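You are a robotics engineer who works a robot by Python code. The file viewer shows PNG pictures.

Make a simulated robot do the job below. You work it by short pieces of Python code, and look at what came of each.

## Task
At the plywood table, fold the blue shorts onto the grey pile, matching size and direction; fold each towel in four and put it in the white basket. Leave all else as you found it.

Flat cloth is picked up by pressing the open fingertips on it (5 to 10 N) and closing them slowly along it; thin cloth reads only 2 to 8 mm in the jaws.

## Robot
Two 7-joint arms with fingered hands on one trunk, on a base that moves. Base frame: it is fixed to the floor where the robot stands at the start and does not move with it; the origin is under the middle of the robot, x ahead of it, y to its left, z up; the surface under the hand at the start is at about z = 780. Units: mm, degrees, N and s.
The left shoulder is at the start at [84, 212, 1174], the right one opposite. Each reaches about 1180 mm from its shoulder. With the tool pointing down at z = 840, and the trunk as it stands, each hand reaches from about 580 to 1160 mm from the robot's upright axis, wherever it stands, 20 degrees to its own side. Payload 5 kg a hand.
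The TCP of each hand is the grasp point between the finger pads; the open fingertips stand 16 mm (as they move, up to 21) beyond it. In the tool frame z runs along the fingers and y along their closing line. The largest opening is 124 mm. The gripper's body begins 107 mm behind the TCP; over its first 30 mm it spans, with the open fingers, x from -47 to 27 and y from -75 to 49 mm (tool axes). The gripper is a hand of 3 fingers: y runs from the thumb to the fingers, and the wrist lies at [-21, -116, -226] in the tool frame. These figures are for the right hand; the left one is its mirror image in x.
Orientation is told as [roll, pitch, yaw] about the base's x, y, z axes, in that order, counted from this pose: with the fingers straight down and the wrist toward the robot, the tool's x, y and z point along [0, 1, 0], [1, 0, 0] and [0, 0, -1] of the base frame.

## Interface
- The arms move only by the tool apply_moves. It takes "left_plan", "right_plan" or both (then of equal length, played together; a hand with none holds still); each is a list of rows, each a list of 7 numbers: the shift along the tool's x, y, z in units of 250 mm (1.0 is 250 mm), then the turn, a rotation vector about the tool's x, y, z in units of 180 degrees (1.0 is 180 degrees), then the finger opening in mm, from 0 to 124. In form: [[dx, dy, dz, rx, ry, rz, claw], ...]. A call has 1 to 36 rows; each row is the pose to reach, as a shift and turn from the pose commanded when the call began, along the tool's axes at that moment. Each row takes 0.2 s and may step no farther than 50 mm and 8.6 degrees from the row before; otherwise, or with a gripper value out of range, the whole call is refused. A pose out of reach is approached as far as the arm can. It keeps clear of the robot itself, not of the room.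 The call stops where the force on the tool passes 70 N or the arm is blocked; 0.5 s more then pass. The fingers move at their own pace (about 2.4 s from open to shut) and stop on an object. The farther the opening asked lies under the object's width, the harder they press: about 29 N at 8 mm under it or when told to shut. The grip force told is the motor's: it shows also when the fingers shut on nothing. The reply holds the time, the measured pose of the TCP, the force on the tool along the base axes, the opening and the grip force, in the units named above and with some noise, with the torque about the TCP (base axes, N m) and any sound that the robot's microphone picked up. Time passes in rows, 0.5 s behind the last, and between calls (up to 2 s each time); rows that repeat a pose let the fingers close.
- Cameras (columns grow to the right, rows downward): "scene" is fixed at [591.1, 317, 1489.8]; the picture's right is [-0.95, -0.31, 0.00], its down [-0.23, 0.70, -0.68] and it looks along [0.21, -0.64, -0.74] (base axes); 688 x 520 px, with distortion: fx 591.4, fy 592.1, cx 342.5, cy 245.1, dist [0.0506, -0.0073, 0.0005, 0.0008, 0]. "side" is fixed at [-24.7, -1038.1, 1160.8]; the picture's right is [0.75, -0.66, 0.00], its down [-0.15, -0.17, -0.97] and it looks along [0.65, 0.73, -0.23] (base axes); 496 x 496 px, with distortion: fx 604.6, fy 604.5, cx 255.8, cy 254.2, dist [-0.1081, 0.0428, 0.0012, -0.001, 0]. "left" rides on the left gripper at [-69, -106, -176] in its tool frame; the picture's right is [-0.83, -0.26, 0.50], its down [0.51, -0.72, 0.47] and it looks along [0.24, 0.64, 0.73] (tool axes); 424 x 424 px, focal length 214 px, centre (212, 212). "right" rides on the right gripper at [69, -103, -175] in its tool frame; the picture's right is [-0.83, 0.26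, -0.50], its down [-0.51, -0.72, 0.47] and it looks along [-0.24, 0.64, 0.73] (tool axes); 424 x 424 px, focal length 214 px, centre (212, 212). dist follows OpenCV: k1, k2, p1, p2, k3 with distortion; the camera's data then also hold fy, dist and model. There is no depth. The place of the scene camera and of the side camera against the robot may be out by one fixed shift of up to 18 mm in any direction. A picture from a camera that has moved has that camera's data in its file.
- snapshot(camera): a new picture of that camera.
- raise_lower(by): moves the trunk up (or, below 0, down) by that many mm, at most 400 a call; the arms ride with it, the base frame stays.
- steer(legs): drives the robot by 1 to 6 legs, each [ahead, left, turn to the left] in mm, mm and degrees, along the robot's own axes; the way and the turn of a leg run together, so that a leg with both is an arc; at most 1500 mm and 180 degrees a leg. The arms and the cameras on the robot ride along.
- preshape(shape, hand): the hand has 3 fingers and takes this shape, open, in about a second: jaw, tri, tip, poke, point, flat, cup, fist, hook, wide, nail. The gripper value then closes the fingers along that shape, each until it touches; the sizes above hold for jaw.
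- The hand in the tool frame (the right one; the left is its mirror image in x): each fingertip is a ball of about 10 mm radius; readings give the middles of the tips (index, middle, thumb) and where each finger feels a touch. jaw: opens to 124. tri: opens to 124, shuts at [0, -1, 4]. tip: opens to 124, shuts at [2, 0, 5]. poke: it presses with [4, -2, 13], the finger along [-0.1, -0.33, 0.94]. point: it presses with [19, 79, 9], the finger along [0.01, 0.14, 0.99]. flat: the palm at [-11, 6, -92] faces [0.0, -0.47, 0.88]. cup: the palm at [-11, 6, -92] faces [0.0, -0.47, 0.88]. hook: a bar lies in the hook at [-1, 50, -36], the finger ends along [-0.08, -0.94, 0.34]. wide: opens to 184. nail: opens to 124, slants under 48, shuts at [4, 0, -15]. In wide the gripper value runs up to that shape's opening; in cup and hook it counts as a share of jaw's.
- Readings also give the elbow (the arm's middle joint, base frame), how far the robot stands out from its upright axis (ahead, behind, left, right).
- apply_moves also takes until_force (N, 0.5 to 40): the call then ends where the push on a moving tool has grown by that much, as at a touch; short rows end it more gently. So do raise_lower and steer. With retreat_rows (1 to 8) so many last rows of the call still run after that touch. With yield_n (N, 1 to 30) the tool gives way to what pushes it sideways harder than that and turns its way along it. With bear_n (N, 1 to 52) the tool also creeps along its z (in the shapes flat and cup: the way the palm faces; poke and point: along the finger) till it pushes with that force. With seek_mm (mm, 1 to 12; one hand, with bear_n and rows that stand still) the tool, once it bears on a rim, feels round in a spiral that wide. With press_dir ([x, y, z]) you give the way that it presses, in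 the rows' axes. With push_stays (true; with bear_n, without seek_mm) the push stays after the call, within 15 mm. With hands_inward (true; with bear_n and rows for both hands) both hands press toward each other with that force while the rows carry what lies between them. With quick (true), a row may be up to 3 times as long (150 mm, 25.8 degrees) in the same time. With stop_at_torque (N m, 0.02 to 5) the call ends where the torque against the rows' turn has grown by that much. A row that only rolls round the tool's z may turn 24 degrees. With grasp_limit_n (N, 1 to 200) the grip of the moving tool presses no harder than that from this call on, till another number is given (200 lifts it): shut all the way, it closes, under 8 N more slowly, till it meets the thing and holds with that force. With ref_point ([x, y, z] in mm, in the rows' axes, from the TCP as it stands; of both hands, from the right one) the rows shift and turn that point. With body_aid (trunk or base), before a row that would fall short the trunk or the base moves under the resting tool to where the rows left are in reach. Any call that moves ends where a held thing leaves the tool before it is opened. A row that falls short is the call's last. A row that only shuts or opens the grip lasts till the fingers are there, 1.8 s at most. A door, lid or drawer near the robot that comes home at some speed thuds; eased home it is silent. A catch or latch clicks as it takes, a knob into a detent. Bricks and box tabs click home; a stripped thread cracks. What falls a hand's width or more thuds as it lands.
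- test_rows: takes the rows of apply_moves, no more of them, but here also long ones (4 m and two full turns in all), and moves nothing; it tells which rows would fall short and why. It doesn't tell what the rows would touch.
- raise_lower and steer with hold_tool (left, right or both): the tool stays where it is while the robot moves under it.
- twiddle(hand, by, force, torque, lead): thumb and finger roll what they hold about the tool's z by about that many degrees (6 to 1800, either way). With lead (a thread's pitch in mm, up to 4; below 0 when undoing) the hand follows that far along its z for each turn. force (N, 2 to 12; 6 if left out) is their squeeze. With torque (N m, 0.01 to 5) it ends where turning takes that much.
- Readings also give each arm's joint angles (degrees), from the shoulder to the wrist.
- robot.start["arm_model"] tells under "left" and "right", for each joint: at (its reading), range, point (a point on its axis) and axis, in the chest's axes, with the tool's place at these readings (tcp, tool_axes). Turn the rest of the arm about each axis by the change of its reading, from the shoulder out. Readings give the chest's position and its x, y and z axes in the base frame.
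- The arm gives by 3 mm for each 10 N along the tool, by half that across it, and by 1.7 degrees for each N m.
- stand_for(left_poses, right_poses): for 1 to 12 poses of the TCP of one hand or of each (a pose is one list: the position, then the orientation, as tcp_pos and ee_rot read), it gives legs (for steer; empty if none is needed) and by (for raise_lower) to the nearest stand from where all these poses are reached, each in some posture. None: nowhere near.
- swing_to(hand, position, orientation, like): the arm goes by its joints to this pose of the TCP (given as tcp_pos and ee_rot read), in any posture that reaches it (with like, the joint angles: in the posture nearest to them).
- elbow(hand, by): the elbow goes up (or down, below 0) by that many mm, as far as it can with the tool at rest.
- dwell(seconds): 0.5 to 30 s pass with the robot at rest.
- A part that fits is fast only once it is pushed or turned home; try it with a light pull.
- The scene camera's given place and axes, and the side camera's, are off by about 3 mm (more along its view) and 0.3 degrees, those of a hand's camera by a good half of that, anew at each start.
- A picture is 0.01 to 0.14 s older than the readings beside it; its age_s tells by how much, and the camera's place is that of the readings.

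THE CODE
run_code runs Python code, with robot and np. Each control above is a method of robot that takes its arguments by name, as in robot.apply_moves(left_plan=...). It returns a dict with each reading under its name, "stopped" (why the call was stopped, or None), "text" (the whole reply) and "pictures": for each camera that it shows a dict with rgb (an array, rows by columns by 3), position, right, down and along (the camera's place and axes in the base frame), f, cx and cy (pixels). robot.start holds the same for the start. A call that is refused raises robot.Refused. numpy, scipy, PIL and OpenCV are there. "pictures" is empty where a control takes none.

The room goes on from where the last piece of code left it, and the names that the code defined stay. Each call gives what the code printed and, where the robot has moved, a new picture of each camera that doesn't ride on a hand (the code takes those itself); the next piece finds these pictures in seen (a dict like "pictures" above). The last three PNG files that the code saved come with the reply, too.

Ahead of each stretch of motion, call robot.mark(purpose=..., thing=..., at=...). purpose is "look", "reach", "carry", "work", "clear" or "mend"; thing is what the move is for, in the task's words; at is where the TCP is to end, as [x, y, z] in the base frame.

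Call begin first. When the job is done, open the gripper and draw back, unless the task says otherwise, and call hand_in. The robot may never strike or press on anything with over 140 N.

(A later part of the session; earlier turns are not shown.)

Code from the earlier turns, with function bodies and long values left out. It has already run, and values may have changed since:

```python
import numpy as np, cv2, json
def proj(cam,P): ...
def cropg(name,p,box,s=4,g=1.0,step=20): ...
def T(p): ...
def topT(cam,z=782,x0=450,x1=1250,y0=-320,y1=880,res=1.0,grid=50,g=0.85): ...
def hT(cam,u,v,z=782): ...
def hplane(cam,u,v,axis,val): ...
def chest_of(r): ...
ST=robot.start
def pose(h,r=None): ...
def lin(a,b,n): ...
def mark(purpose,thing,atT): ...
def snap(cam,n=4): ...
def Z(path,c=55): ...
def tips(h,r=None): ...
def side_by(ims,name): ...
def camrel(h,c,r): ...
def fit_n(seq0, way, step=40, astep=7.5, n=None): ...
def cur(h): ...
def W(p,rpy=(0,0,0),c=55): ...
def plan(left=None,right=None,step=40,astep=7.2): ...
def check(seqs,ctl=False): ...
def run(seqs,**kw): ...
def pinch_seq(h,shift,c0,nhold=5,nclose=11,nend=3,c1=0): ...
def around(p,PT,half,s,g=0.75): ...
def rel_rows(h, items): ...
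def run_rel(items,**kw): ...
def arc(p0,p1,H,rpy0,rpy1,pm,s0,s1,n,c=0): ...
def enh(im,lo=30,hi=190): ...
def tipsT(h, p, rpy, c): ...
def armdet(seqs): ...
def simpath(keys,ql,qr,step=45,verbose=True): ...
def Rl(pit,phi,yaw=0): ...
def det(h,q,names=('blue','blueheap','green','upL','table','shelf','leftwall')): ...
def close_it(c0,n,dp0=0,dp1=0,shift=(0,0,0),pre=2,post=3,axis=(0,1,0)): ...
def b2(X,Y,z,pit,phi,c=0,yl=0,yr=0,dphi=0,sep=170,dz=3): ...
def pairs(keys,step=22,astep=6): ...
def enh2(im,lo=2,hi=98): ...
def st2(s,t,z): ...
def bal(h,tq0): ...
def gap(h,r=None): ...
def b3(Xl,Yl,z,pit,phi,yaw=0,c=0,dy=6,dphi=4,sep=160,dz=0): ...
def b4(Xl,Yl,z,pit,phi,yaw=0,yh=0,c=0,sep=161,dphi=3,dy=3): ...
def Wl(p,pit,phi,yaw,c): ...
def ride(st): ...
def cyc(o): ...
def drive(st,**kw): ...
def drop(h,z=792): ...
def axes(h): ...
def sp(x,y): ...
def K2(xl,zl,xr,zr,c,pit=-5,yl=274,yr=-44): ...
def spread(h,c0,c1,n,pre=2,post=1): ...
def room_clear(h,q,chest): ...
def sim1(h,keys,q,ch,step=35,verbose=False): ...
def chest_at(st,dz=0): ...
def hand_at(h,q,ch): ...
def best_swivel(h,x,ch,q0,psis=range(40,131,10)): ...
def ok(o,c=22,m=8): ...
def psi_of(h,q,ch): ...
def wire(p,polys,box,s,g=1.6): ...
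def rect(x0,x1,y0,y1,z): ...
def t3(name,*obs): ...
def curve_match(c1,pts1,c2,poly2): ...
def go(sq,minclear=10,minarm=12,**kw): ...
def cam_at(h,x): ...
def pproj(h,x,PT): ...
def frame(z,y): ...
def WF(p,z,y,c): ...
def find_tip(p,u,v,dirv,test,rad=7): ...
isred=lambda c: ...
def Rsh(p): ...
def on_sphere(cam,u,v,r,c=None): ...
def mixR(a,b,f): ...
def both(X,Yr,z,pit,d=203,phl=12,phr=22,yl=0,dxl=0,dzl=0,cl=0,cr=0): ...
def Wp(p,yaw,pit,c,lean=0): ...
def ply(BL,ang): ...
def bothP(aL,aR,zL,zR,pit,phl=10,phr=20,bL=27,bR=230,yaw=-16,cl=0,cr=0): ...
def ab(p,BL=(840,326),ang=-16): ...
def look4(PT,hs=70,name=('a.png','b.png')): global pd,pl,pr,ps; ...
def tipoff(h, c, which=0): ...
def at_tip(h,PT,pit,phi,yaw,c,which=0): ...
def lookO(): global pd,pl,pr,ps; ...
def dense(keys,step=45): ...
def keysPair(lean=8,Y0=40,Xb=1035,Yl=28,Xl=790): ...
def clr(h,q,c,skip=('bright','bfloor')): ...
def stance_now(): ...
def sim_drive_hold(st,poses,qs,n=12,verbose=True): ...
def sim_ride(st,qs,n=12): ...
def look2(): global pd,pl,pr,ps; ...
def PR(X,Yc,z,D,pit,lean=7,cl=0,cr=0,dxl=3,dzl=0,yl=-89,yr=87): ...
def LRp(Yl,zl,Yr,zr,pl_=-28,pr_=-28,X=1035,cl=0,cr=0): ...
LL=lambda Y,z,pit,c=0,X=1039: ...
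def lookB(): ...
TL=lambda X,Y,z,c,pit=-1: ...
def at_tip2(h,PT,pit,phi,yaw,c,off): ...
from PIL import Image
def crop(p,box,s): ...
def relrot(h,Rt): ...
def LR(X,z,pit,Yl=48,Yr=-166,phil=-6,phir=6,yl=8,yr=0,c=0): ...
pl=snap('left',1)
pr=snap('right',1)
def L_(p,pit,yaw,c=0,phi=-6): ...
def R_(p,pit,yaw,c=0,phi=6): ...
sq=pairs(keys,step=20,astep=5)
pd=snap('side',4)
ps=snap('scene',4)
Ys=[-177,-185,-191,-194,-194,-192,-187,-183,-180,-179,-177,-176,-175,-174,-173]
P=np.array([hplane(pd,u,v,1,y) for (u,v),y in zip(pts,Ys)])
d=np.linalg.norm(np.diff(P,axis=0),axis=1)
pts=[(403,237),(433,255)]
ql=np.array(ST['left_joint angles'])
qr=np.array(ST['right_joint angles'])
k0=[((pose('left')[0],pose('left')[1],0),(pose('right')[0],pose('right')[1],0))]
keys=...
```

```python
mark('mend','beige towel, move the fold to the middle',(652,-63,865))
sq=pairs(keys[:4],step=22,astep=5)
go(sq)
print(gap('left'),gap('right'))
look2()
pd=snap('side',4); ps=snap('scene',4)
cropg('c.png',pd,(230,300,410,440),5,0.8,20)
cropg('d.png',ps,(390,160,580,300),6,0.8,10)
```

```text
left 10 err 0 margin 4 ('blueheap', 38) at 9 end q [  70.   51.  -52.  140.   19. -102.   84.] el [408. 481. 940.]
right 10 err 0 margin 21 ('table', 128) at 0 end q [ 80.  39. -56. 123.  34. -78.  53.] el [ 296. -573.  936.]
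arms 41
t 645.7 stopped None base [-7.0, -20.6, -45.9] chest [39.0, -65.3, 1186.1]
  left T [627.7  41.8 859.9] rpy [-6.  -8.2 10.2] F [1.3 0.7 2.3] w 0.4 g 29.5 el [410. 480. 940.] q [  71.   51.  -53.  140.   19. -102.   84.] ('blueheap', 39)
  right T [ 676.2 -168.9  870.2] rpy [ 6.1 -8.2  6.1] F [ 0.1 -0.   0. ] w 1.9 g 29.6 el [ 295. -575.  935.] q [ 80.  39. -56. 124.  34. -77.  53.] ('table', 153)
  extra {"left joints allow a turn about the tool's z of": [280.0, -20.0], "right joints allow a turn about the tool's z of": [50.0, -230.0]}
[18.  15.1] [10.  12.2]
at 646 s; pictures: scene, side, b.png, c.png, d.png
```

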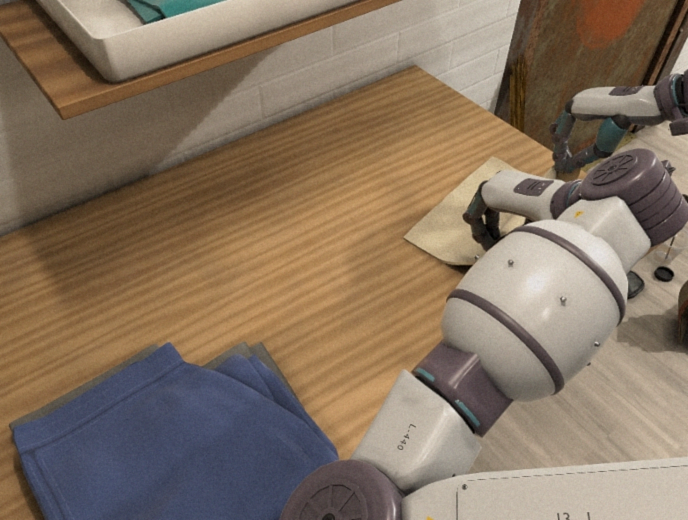

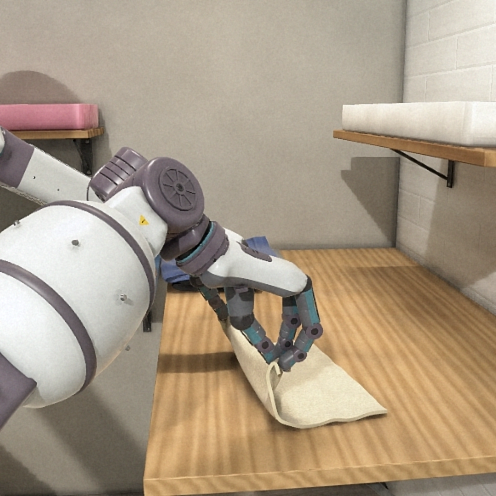

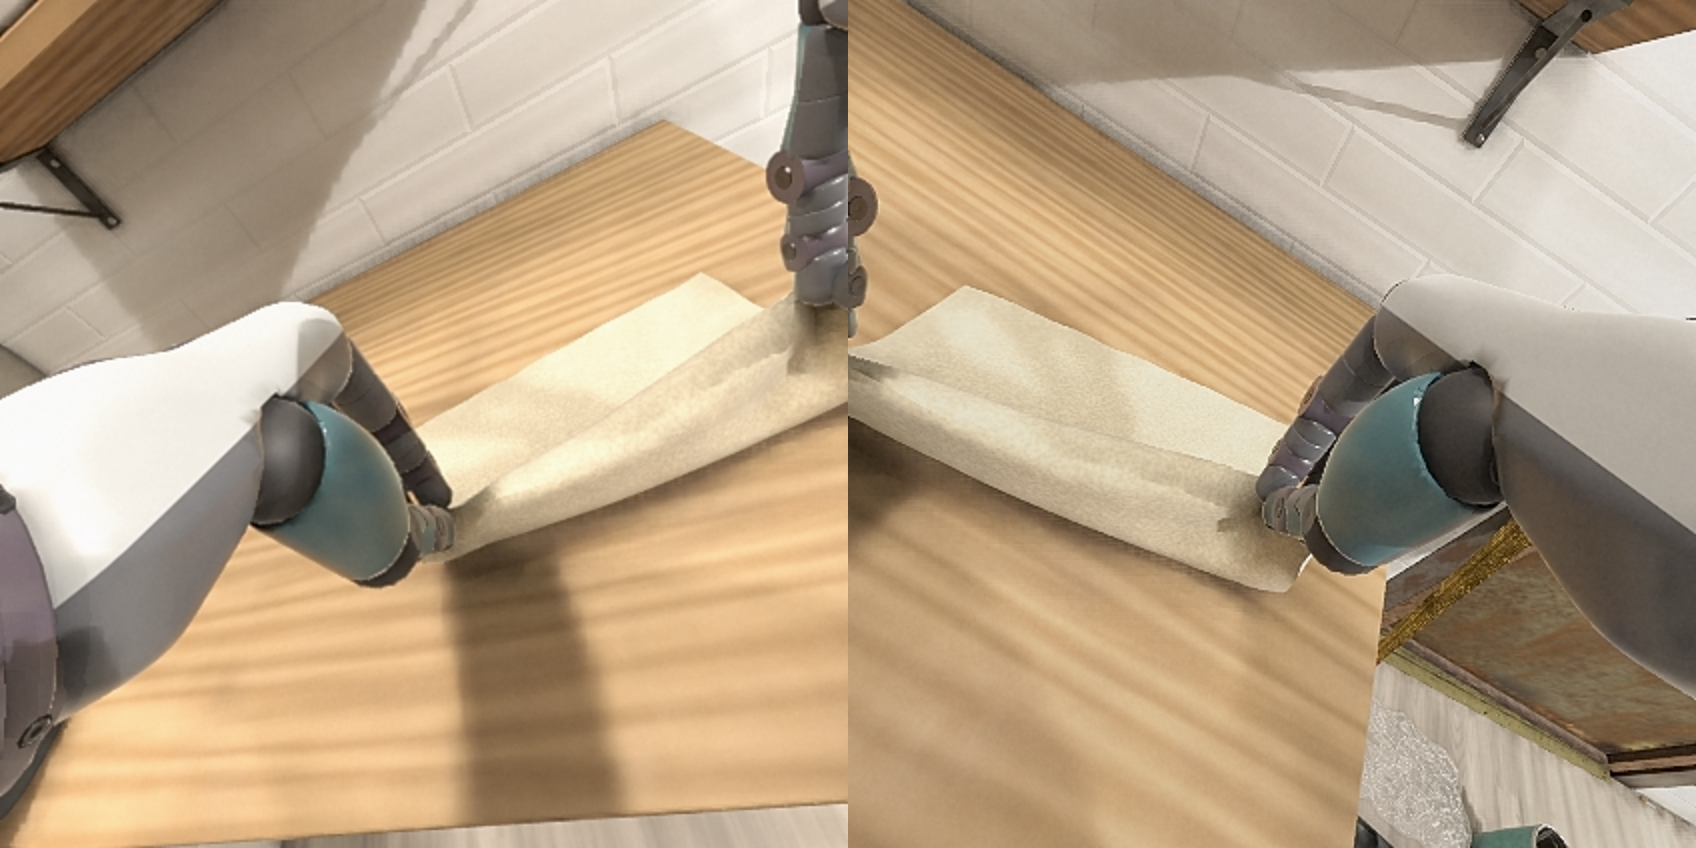

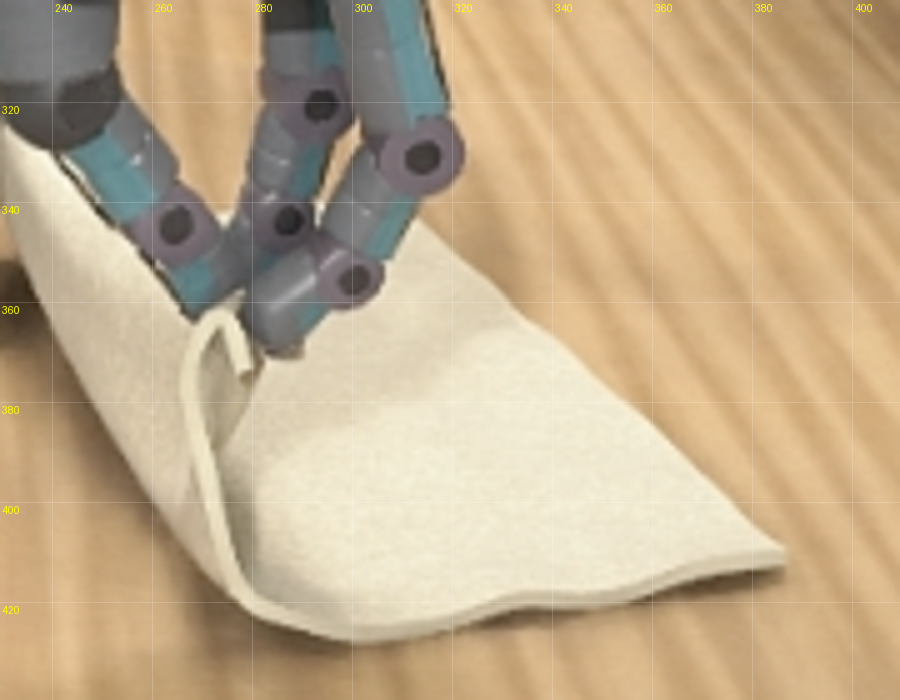

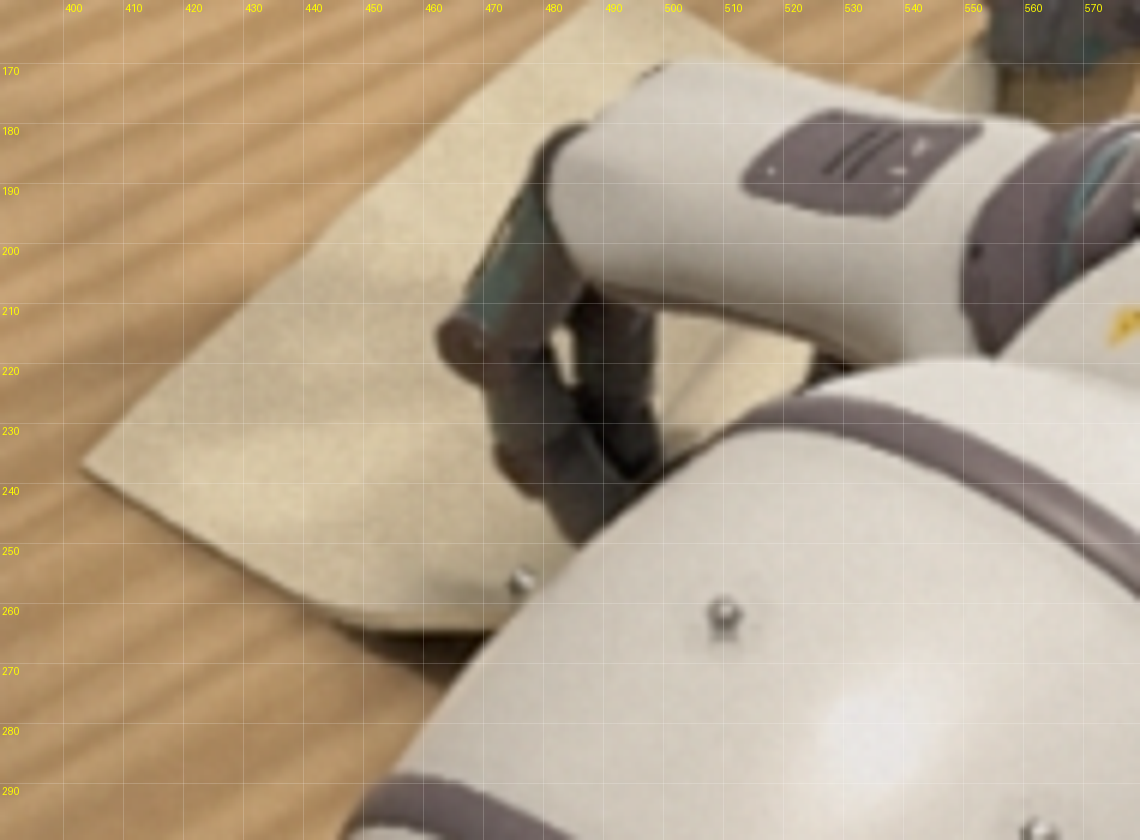

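```python
for z in (790,800,815,830):
    print(z,[hT(pl,u,v,z).round()[:2] for u,v in [(215,281),(250,270),(300,252),(360,229),(423,203)]],[hT(pr,u,v,z).round()[:2] for u,v in [(0,210),(60,240),(140,270),(218,296)]])
print(T(pl['position']),T(pr['position']))
print('corners',hT(pl,350.5,136.5,786).round(),hT(pr,59,143,786).round(),hT(ps,403,236.5,786).round(),hT(ps,492,157,786).round())
for u,v,y in [(445,262,84),(458,264,82),(472,264,80)]: print(hplane(ps,u,v,1,y).round(),hT(ps,u,v,786).round())
print('left edge by right cam',[hT(pr,u,v,786).round() for u,v in [(59,143),(30,161),(10,171),(0,174)]])
for u,v,y in [(302,427,-198),(280,421,-200),(275,412,-200),(267,378,-197),(272,362,-195)]: print(hplane(pd,u,v,1,y).round())
```

```text
790 [array([638.,  74.]), array([640.,  26.]), array([645., -36.]), array([ 653., -104.]), array([ 662., -168.])] [array([643.,  41.]), array([647., -24.]), array([ 662., -111.]), array([ 683., -209.])]
800 [array([632.,  70.]), array([634.,  24.]), array([640., -36.]), array([ 647., -101.]), array([ 655., -163.])] [array([639.,  33.]), array([642., -29.]), array([ 657., -112.]), array([ 677., -206.])]
815 [array([624.,  63.]), array([626.,  20.]), array([631., -36.]), array([637., -96.]), array([ 646., -154.])] [array([632.,  23.]), array([636., -35.]), array([ 649., -113.]), array([ 668., -201.])]
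830 [array([616.,  56.]), array([618.,  16.]), array([622., -36.]), array([628., -92.]), array([ 636., -145.])] [array([626.,  12.]), array([629., -42.]), array([ 642., -114.]), array([ 660., -196.])]
[ 507.5  -31.8 1027.1] [ 542.5 -129.1 1027.1]
corners [ 817. -170.  786.] [770.  91. 786.] [778. 100. 786.] [ 833. -171.  786.]
[695.  84. 787.] [695.  83. 786.]
[671.  82. 803.] [680.  70. 786.]
[647.  80. 823.] [667.  52. 786.]
left edge by right cam [array([770.,  91., 786.]), array([716.,  83., 786.]), array([690.,  82., 786.]), array([680.,  83., 786.])]
[ 710. -198.  783.]
[ 681. -200.  795.]
[ 674. -200.  807.]
[ 665. -197.  853.]
[ 671. -195.  873.]
at 646 s; pictures: none, as the robot has not moved
```

```python
keys=[(L_((627,42,843),-6,10),R_((677,-168,862),-7,6)),
      (L_((650,46,842),-7,11),R_((703,-163,864),-8,6)),
      (L_((685,52,843),-11,13),R_((743,-157,858),-12,7)),
      (L_((714,58,838),-16,15),R_((778,-152,845),-16,8)),
      (L_((734,62,829),-19,16),R_((799,-148,828),-19,9))]
sq=pairs(keys,step=22,astep=5)
mark('work','beige towel, fold in half',(766,-43,828))
go(sq)
print(gap('left'),gap('right'))
look2()
pd=snap('side',4); ps=snap('scene',4)
cropg('c.png',pd,(230,300,410,440),5,0.8,20)
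cropg('d.png',ps,(390,140,580,280),6,0.8,10)
```

```text
left 9 err 0 margin 5 ('blueheap', 33) at 8 end q [ 71.  50. -56. 128.   4. -93.  85.] el [412. 471. 931.]
right 9 err 0 margin 21 ('table', 111) at 8 end q [ 79.  32. -58. 107.  24. -58.  47.] el [ 322. -530.  908.]
arms 42
t 648.1 stopped None base [-6.9, -20.6, -45.9] chest [39.4, -65.6, 1186.3]
  left T [734.6  61.8 828.3] rpy [ -6.1 -18.8  15.9] F [1.7 0.6 1.7] w 0.4 g 29.8 el [411. 471. 930.] q [ 70.  50. -56. 128.   4. -93.  85.] ('blueheap', 31)
  right T [ 800.2 -147.4  827.6] rpy [  6.2 -19.    8.9] F [ 0.1 -0.3  0.5] w 1.9 g 29.0 el [ 322. -528.  907.] q [ 79.  32. -58. 107.  24. -58.  47.] ('table', 111)
  extra {"left joints allow a turn about the tool's z of": [280.0, -30.0], "right joints allow a turn about the tool's z of": [80.0, -210.0]}
[18.  15.1] [10.  12.2]
at 648 s; pictures: scene, side, b.png, c.png, d.png
```

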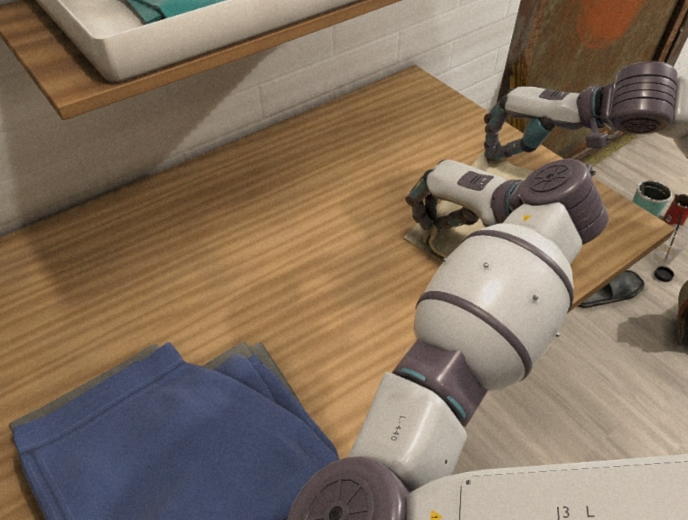

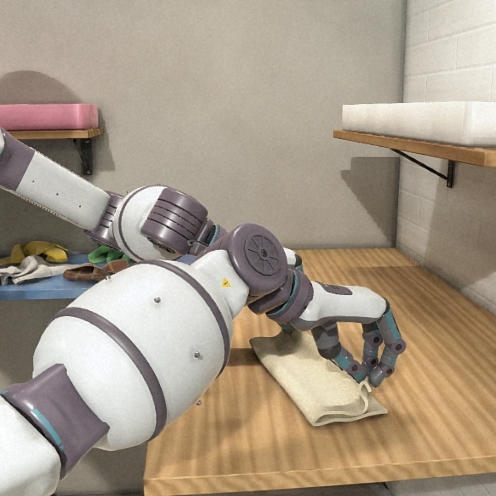

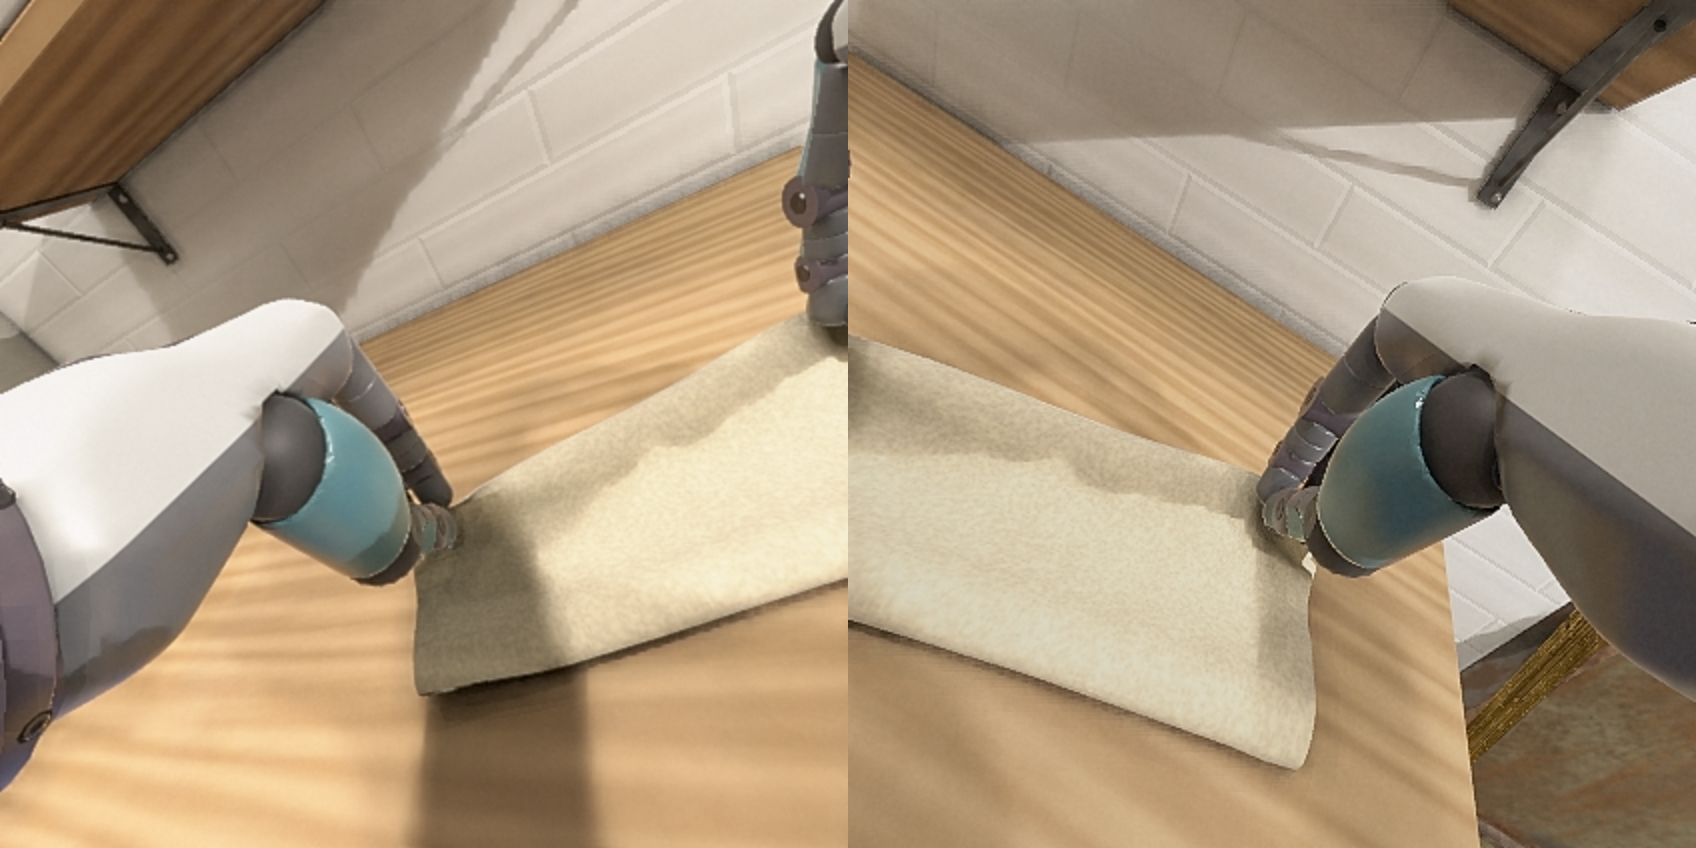

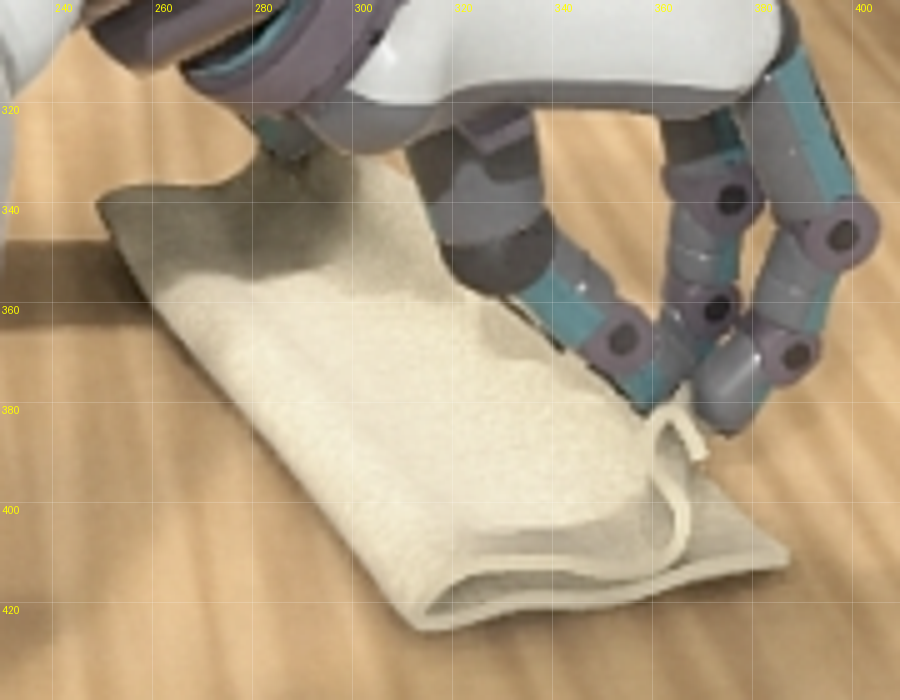

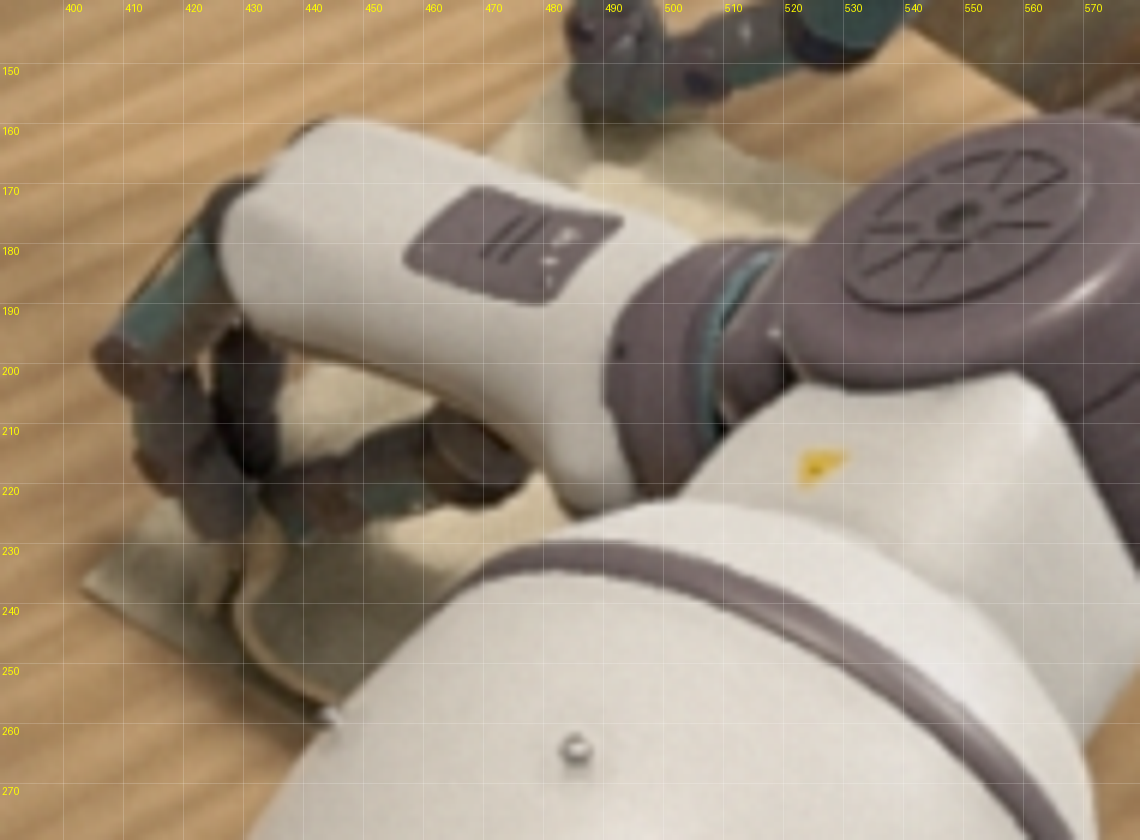

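```python
keys=[(L_((751,65,826),-22,16),R_((816,-145,820),-22,9)),
      (L_((753,65,825),-22,16,10),R_((818,-145,819),-22,9,10)),
      (L_((756,66,824),-22,16,24),R_((821,-144,818),-22,9,24)),
      (L_((762,67,823),-22,16,36),R_((826,-143,818),-22,9,36)),
      (L_((772,69,824),-22,16,40),R_((836,-142,820),-22,9,40)),
      (L_((786,71,835),-22,16,40),R_((848,-140,832),-22,9,40)),
      (L_((790,72,862),-20,14,40),R_((850,-142,860),-20,7,40))]
sq=pairs(keys,step=15,astep=5)
mark('clear','beige towel, let the hem go',(820,-35,861))
go(sq)
look2()
pd=snap('side',4); ps=snap('scene',4)
cropg('c.png',pd,(230,300,440,440),5,0.8,20)
cropg('d.png',ps,(370,130,580,280),6,0.8,10)
```

```text
left 11 err 0 margin 17 ('blueheap', 30) at 0 end q [ 75.  50. -54. 123.   9. -88.  80.] el [428. 471. 951.]
right 11 err 0 margin 38 ('table', 99) at 5 end q [ 84.  28. -57. 101.  25. -59.  46.] el [ 359. -504.  923.]
arms 41
t 650.8 stopped None base [-7.0, -20.5, -45.9] chest [39.4, -65.1, 1186.0]
  left T [788.8  72.8 862.5] rpy [ -5.8 -20.5  14. ] F [1.3 0.6 1.6] w 39.6 g 0.1 el [428. 472. 954.] q [ 75.  50. -54. 123.   8. -88.  81.] ('blueheap', 54)
  right T [ 849.7 -140.9  860.4] rpy [  5.6 -20.3   7.4] F [ 0.3 -0.5  0.4] w 40.0 g 0.0 el [ 359. -504.  923.] q [ 84.  28. -57. 101.  25. -59.  46.] ('table', 130)
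  extra {"left joints allow a turn about the tool's z of": [260.0, -40.0], "right joints allow a turn about the tool's z of": [90.0, -210.0]}
at 651 s; pictures: scene, side, b.png, c.png, d.png
```

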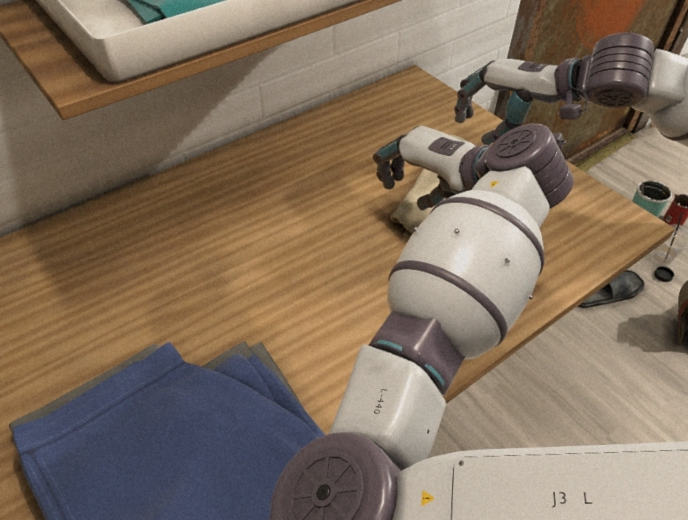

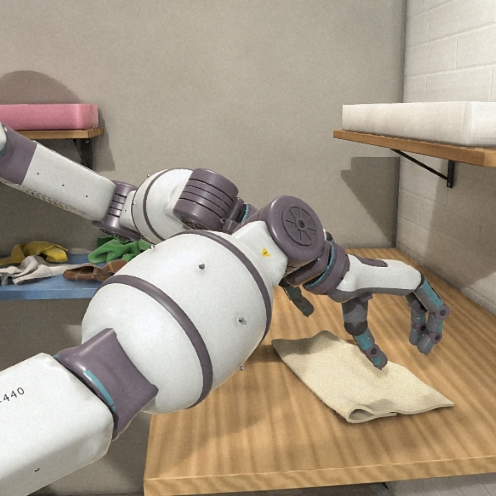

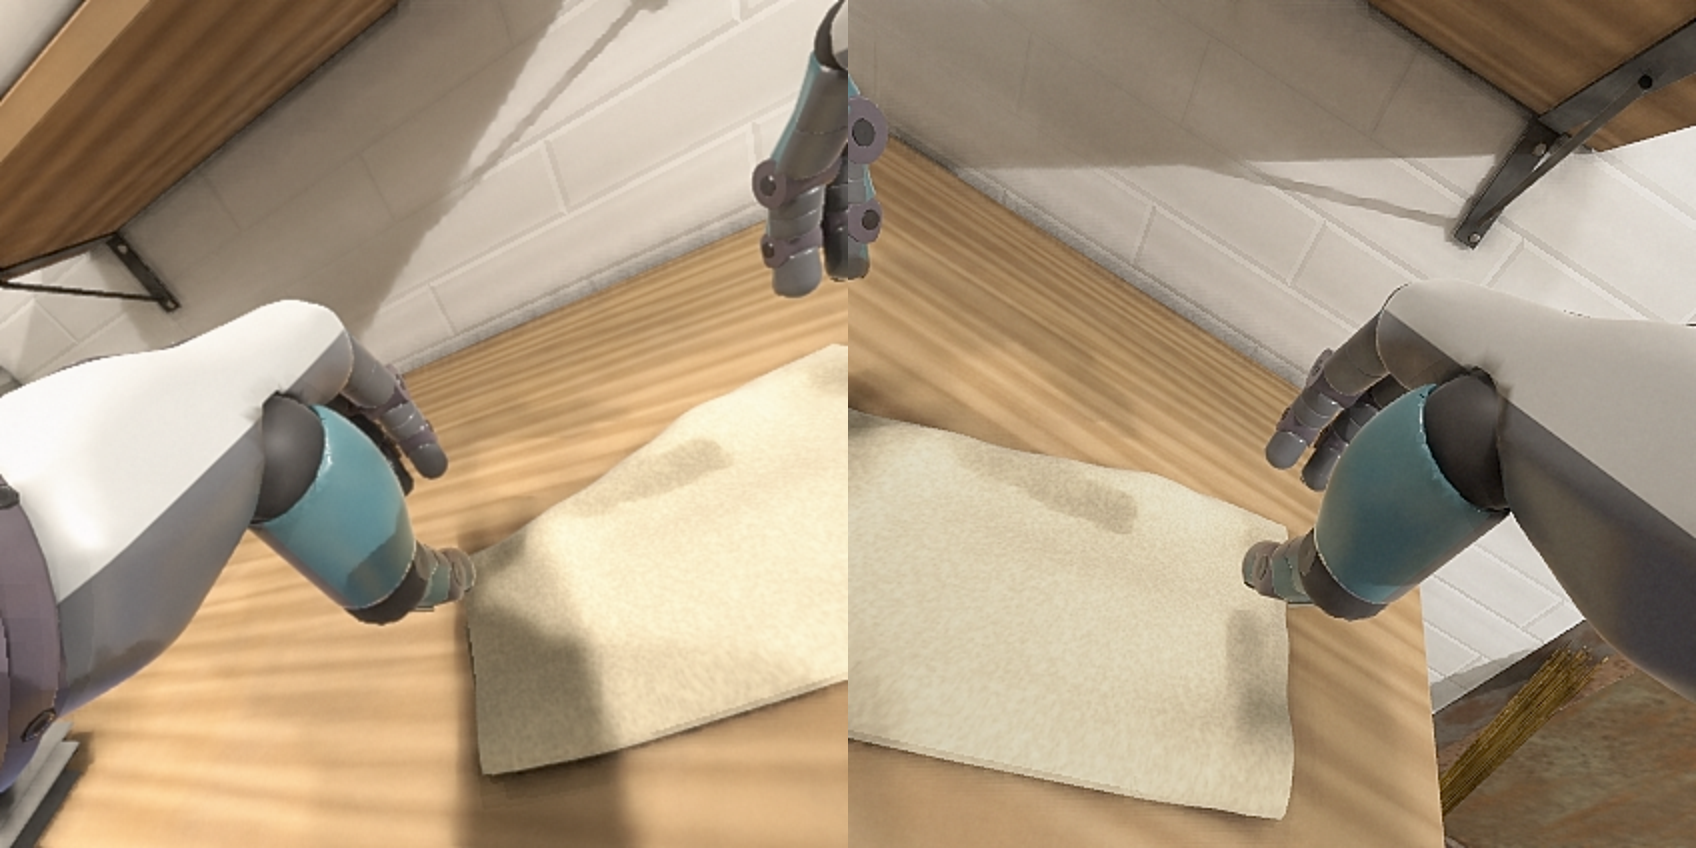

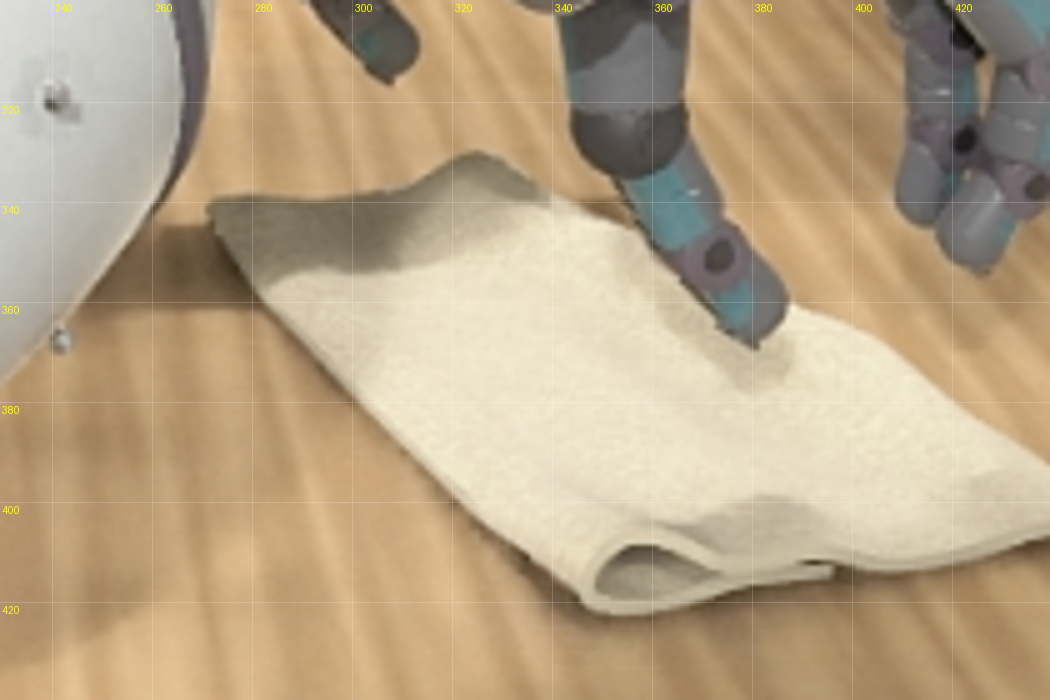

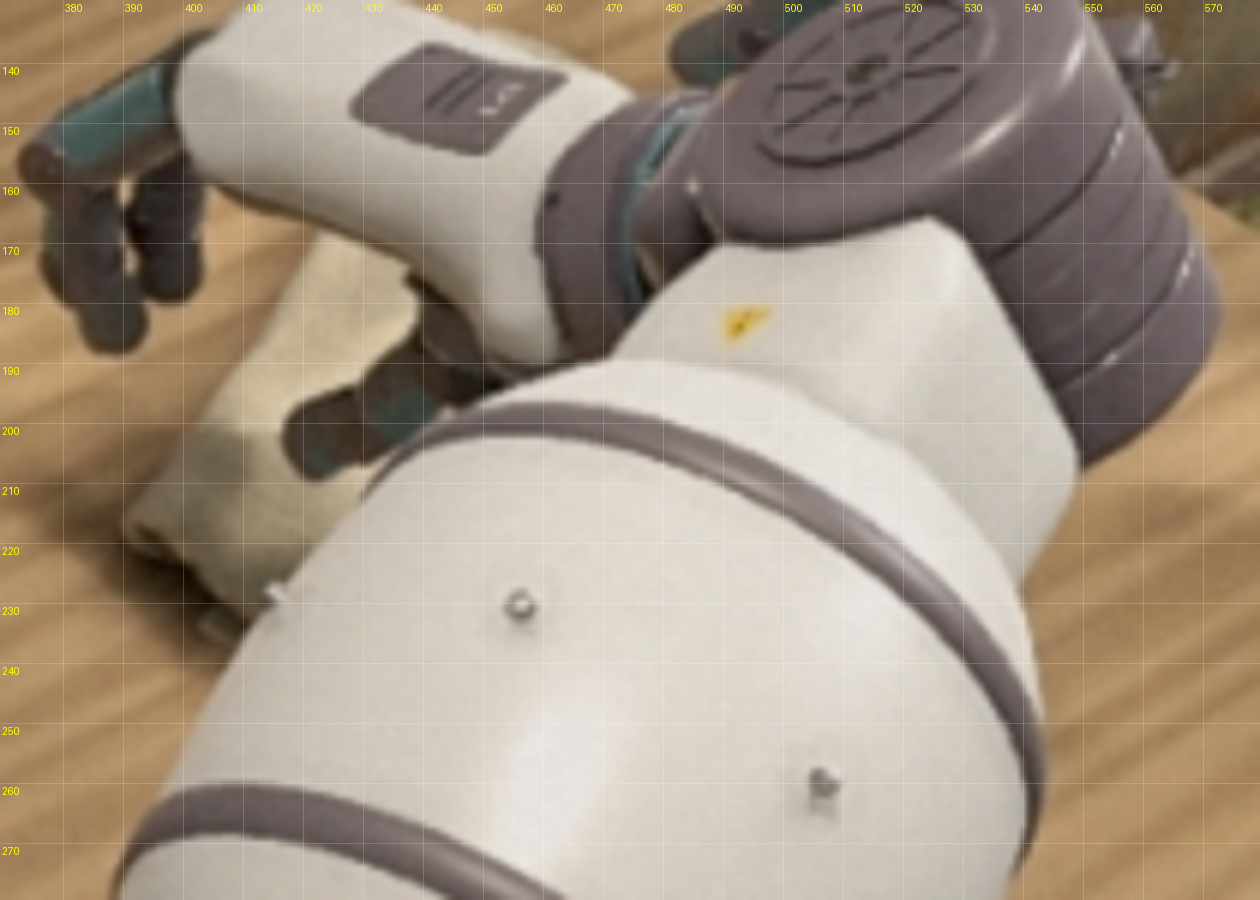

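```python
pl=snap('left',6); pr=snap('right',6); pd=snap('side',6); ps=snap('scene',6)
a=topT(pl,790,660,960,-220,140,1/2.6,50); b=topT(pr,790,660,960,-220,140,1/2.6,50)
im=Image.new('RGB',(a.width+b.width,a.height)); im.paste(a,(0,0)); im.paste(b,(a.width,0)); im.save('c.png')
cropg('d.png',pd,(260,320,470,430),7,0.8,20)
cropg('e.png',ps,(380,195,430,245),16,0.55,10)
for u,v,y in [(396,414,-178),(346,418,-196),(360,407,-192),(454,404,-160)]: print(hplane(pd,u,v,1,y).round(),hT(pd,u,v,785).round())
print(hT(ps,403,234,786).round(),hT(ps,390,217,800).round())
```

```text
[ 841. -178.  781.] [ 838. -184.  785.]
[ 767. -196.  791.] [ 770. -186.  785.]
[ 786. -192.  803.] [ 796. -159.  785.]
[ 931. -160.  780.] [ 927. -169.  785.]
[783.  96. 786.] [816.  97. 800.]
at 651 s; pictures: c.png, d.png, e.png
```

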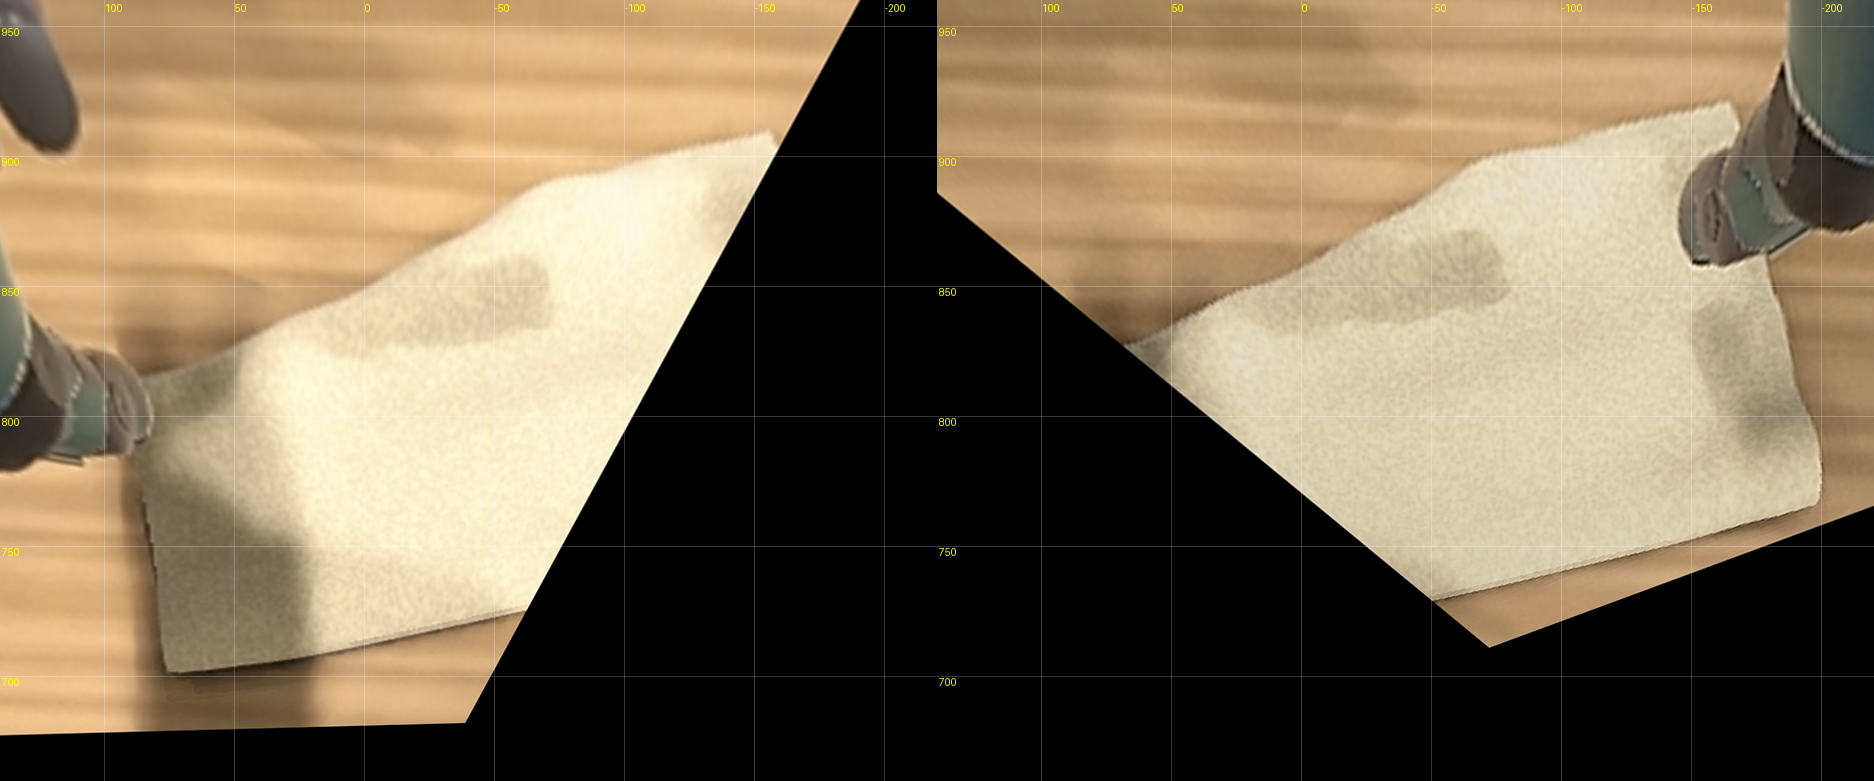

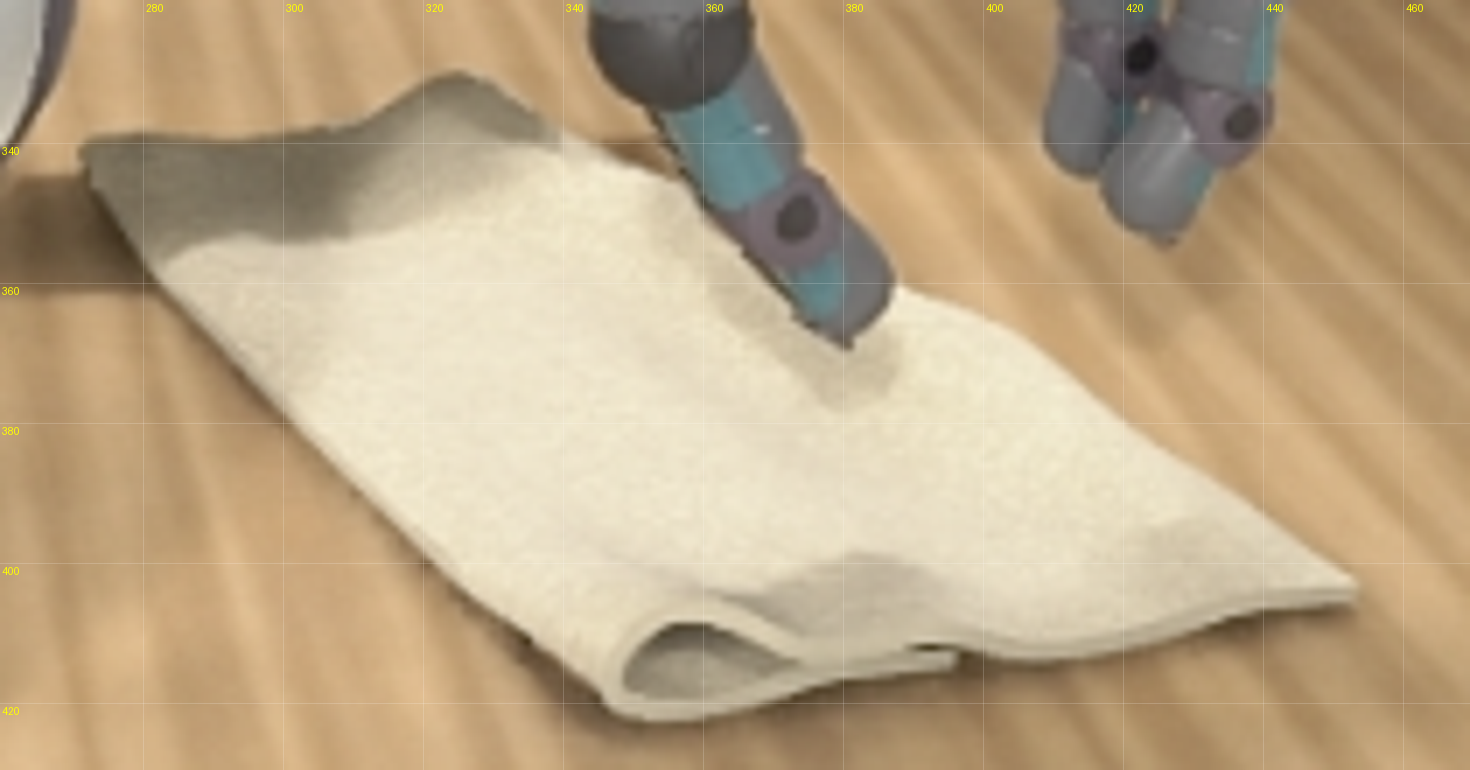

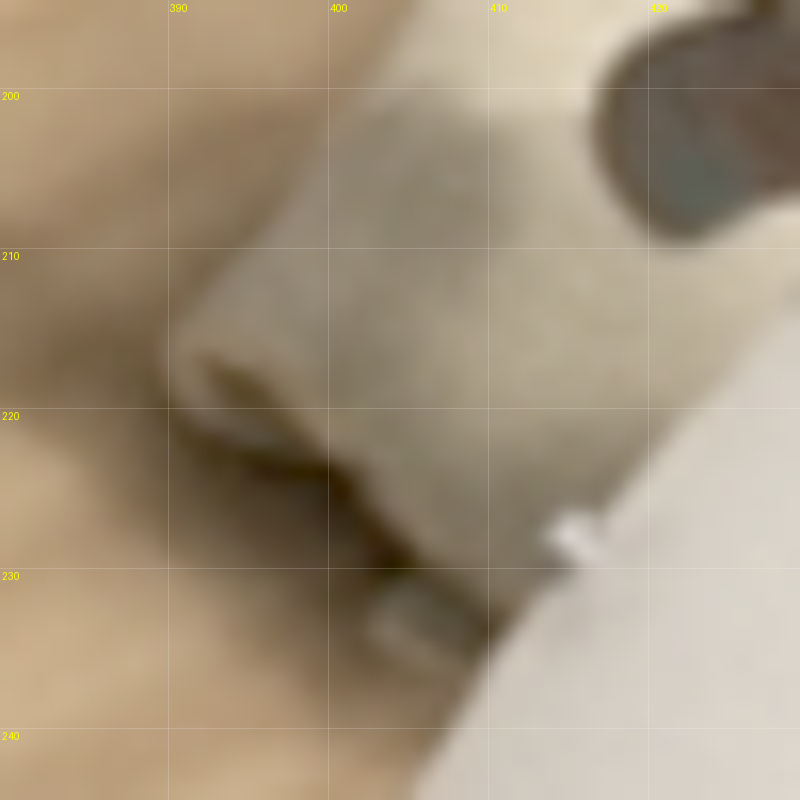

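```python
ch=chest_of(ST)
keys=[(L_((806,65,838),-8,18,36),R_((872,-147,835),-10,10,35)),
      (L_((811,62,814),1,20,36),R_((883,-148,808),-2,12,34,phi=5))]
sq=pairs(keys,step=20,astep=6)
check(sq)
mark('mend','beige towel, take the top hem again',(847,-43,800))
go(sq)
print([T(t).round() for t in tips('left')],[T(t).round() for t in tips('right')])
look2()
pd=snap('side',4); ps=snap('scene',4)
cropg('c.png',pd,(260,300,480,430),6,0.8,20)
cropg('d.png',ps,(365,180,445,250),12,0.6,10)
```

```text
left 5 err 0 margin 23 ('pile', 48) at 4 end q [ 78.  44. -50. 109.  28. -92.  78.] el [458. 430. 942.]
right 5 err 0 margin 45 ('table', 88) at 4 end q [ 91.  22. -61.  82.  45. -64.  31.] el [ 413. -467.  962.]
arms 43
left 5 err 0 margin 23 ('pile', 48) at 4 end q [ 78.  44. -50. 109.  28. -92.  78.] el [458. 430. 942.]
right 5 err 0 margin 45 ('table', 88) at 4 end q [ 91.  22. -61.  82.  45. -64.  31.] el [ 413. -467.  962.]
arms 43
t 652.3 stopped None base [-6.9, -20.6, -45.9] chest [39.7, -65.4, 1186.3]
  left T [811.3  61.3 813.8] rpy [-5.9  1.2 20. ] F [0.6 0.7 2.3] w 37.0 g 0.0 el [457. 428. 940.] q [ 78.  44. -50. 109.  28. -93.  78.] ('pile', 46)
  right T [ 882.9 -148.7  807.5] rpy [ 5.3 -1.5 11.7] F [ 0.2 -1.   0. ] w 35.9 g 0.0 el [ 414. -467.  963.] q [ 92.  22. -61.  82.  46. -64.  31.] ('table', 88)
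  extra {"left joints allow a turn about the tool's z of": [240.0, -90.0], "right joints allow a turn about the tool's z of": [140.0, -100.0]}
[array([840.,  63., 809.]), array([832.,  85., 807.]), array([785.,  51., 811.])] [array([ 908., -134.,  804.]), array([ 912., -158.,  802.]), array([ 855., -154.,  804.])]
at 652 s; pictures: scene, side, b.png, c.png, d.png
```

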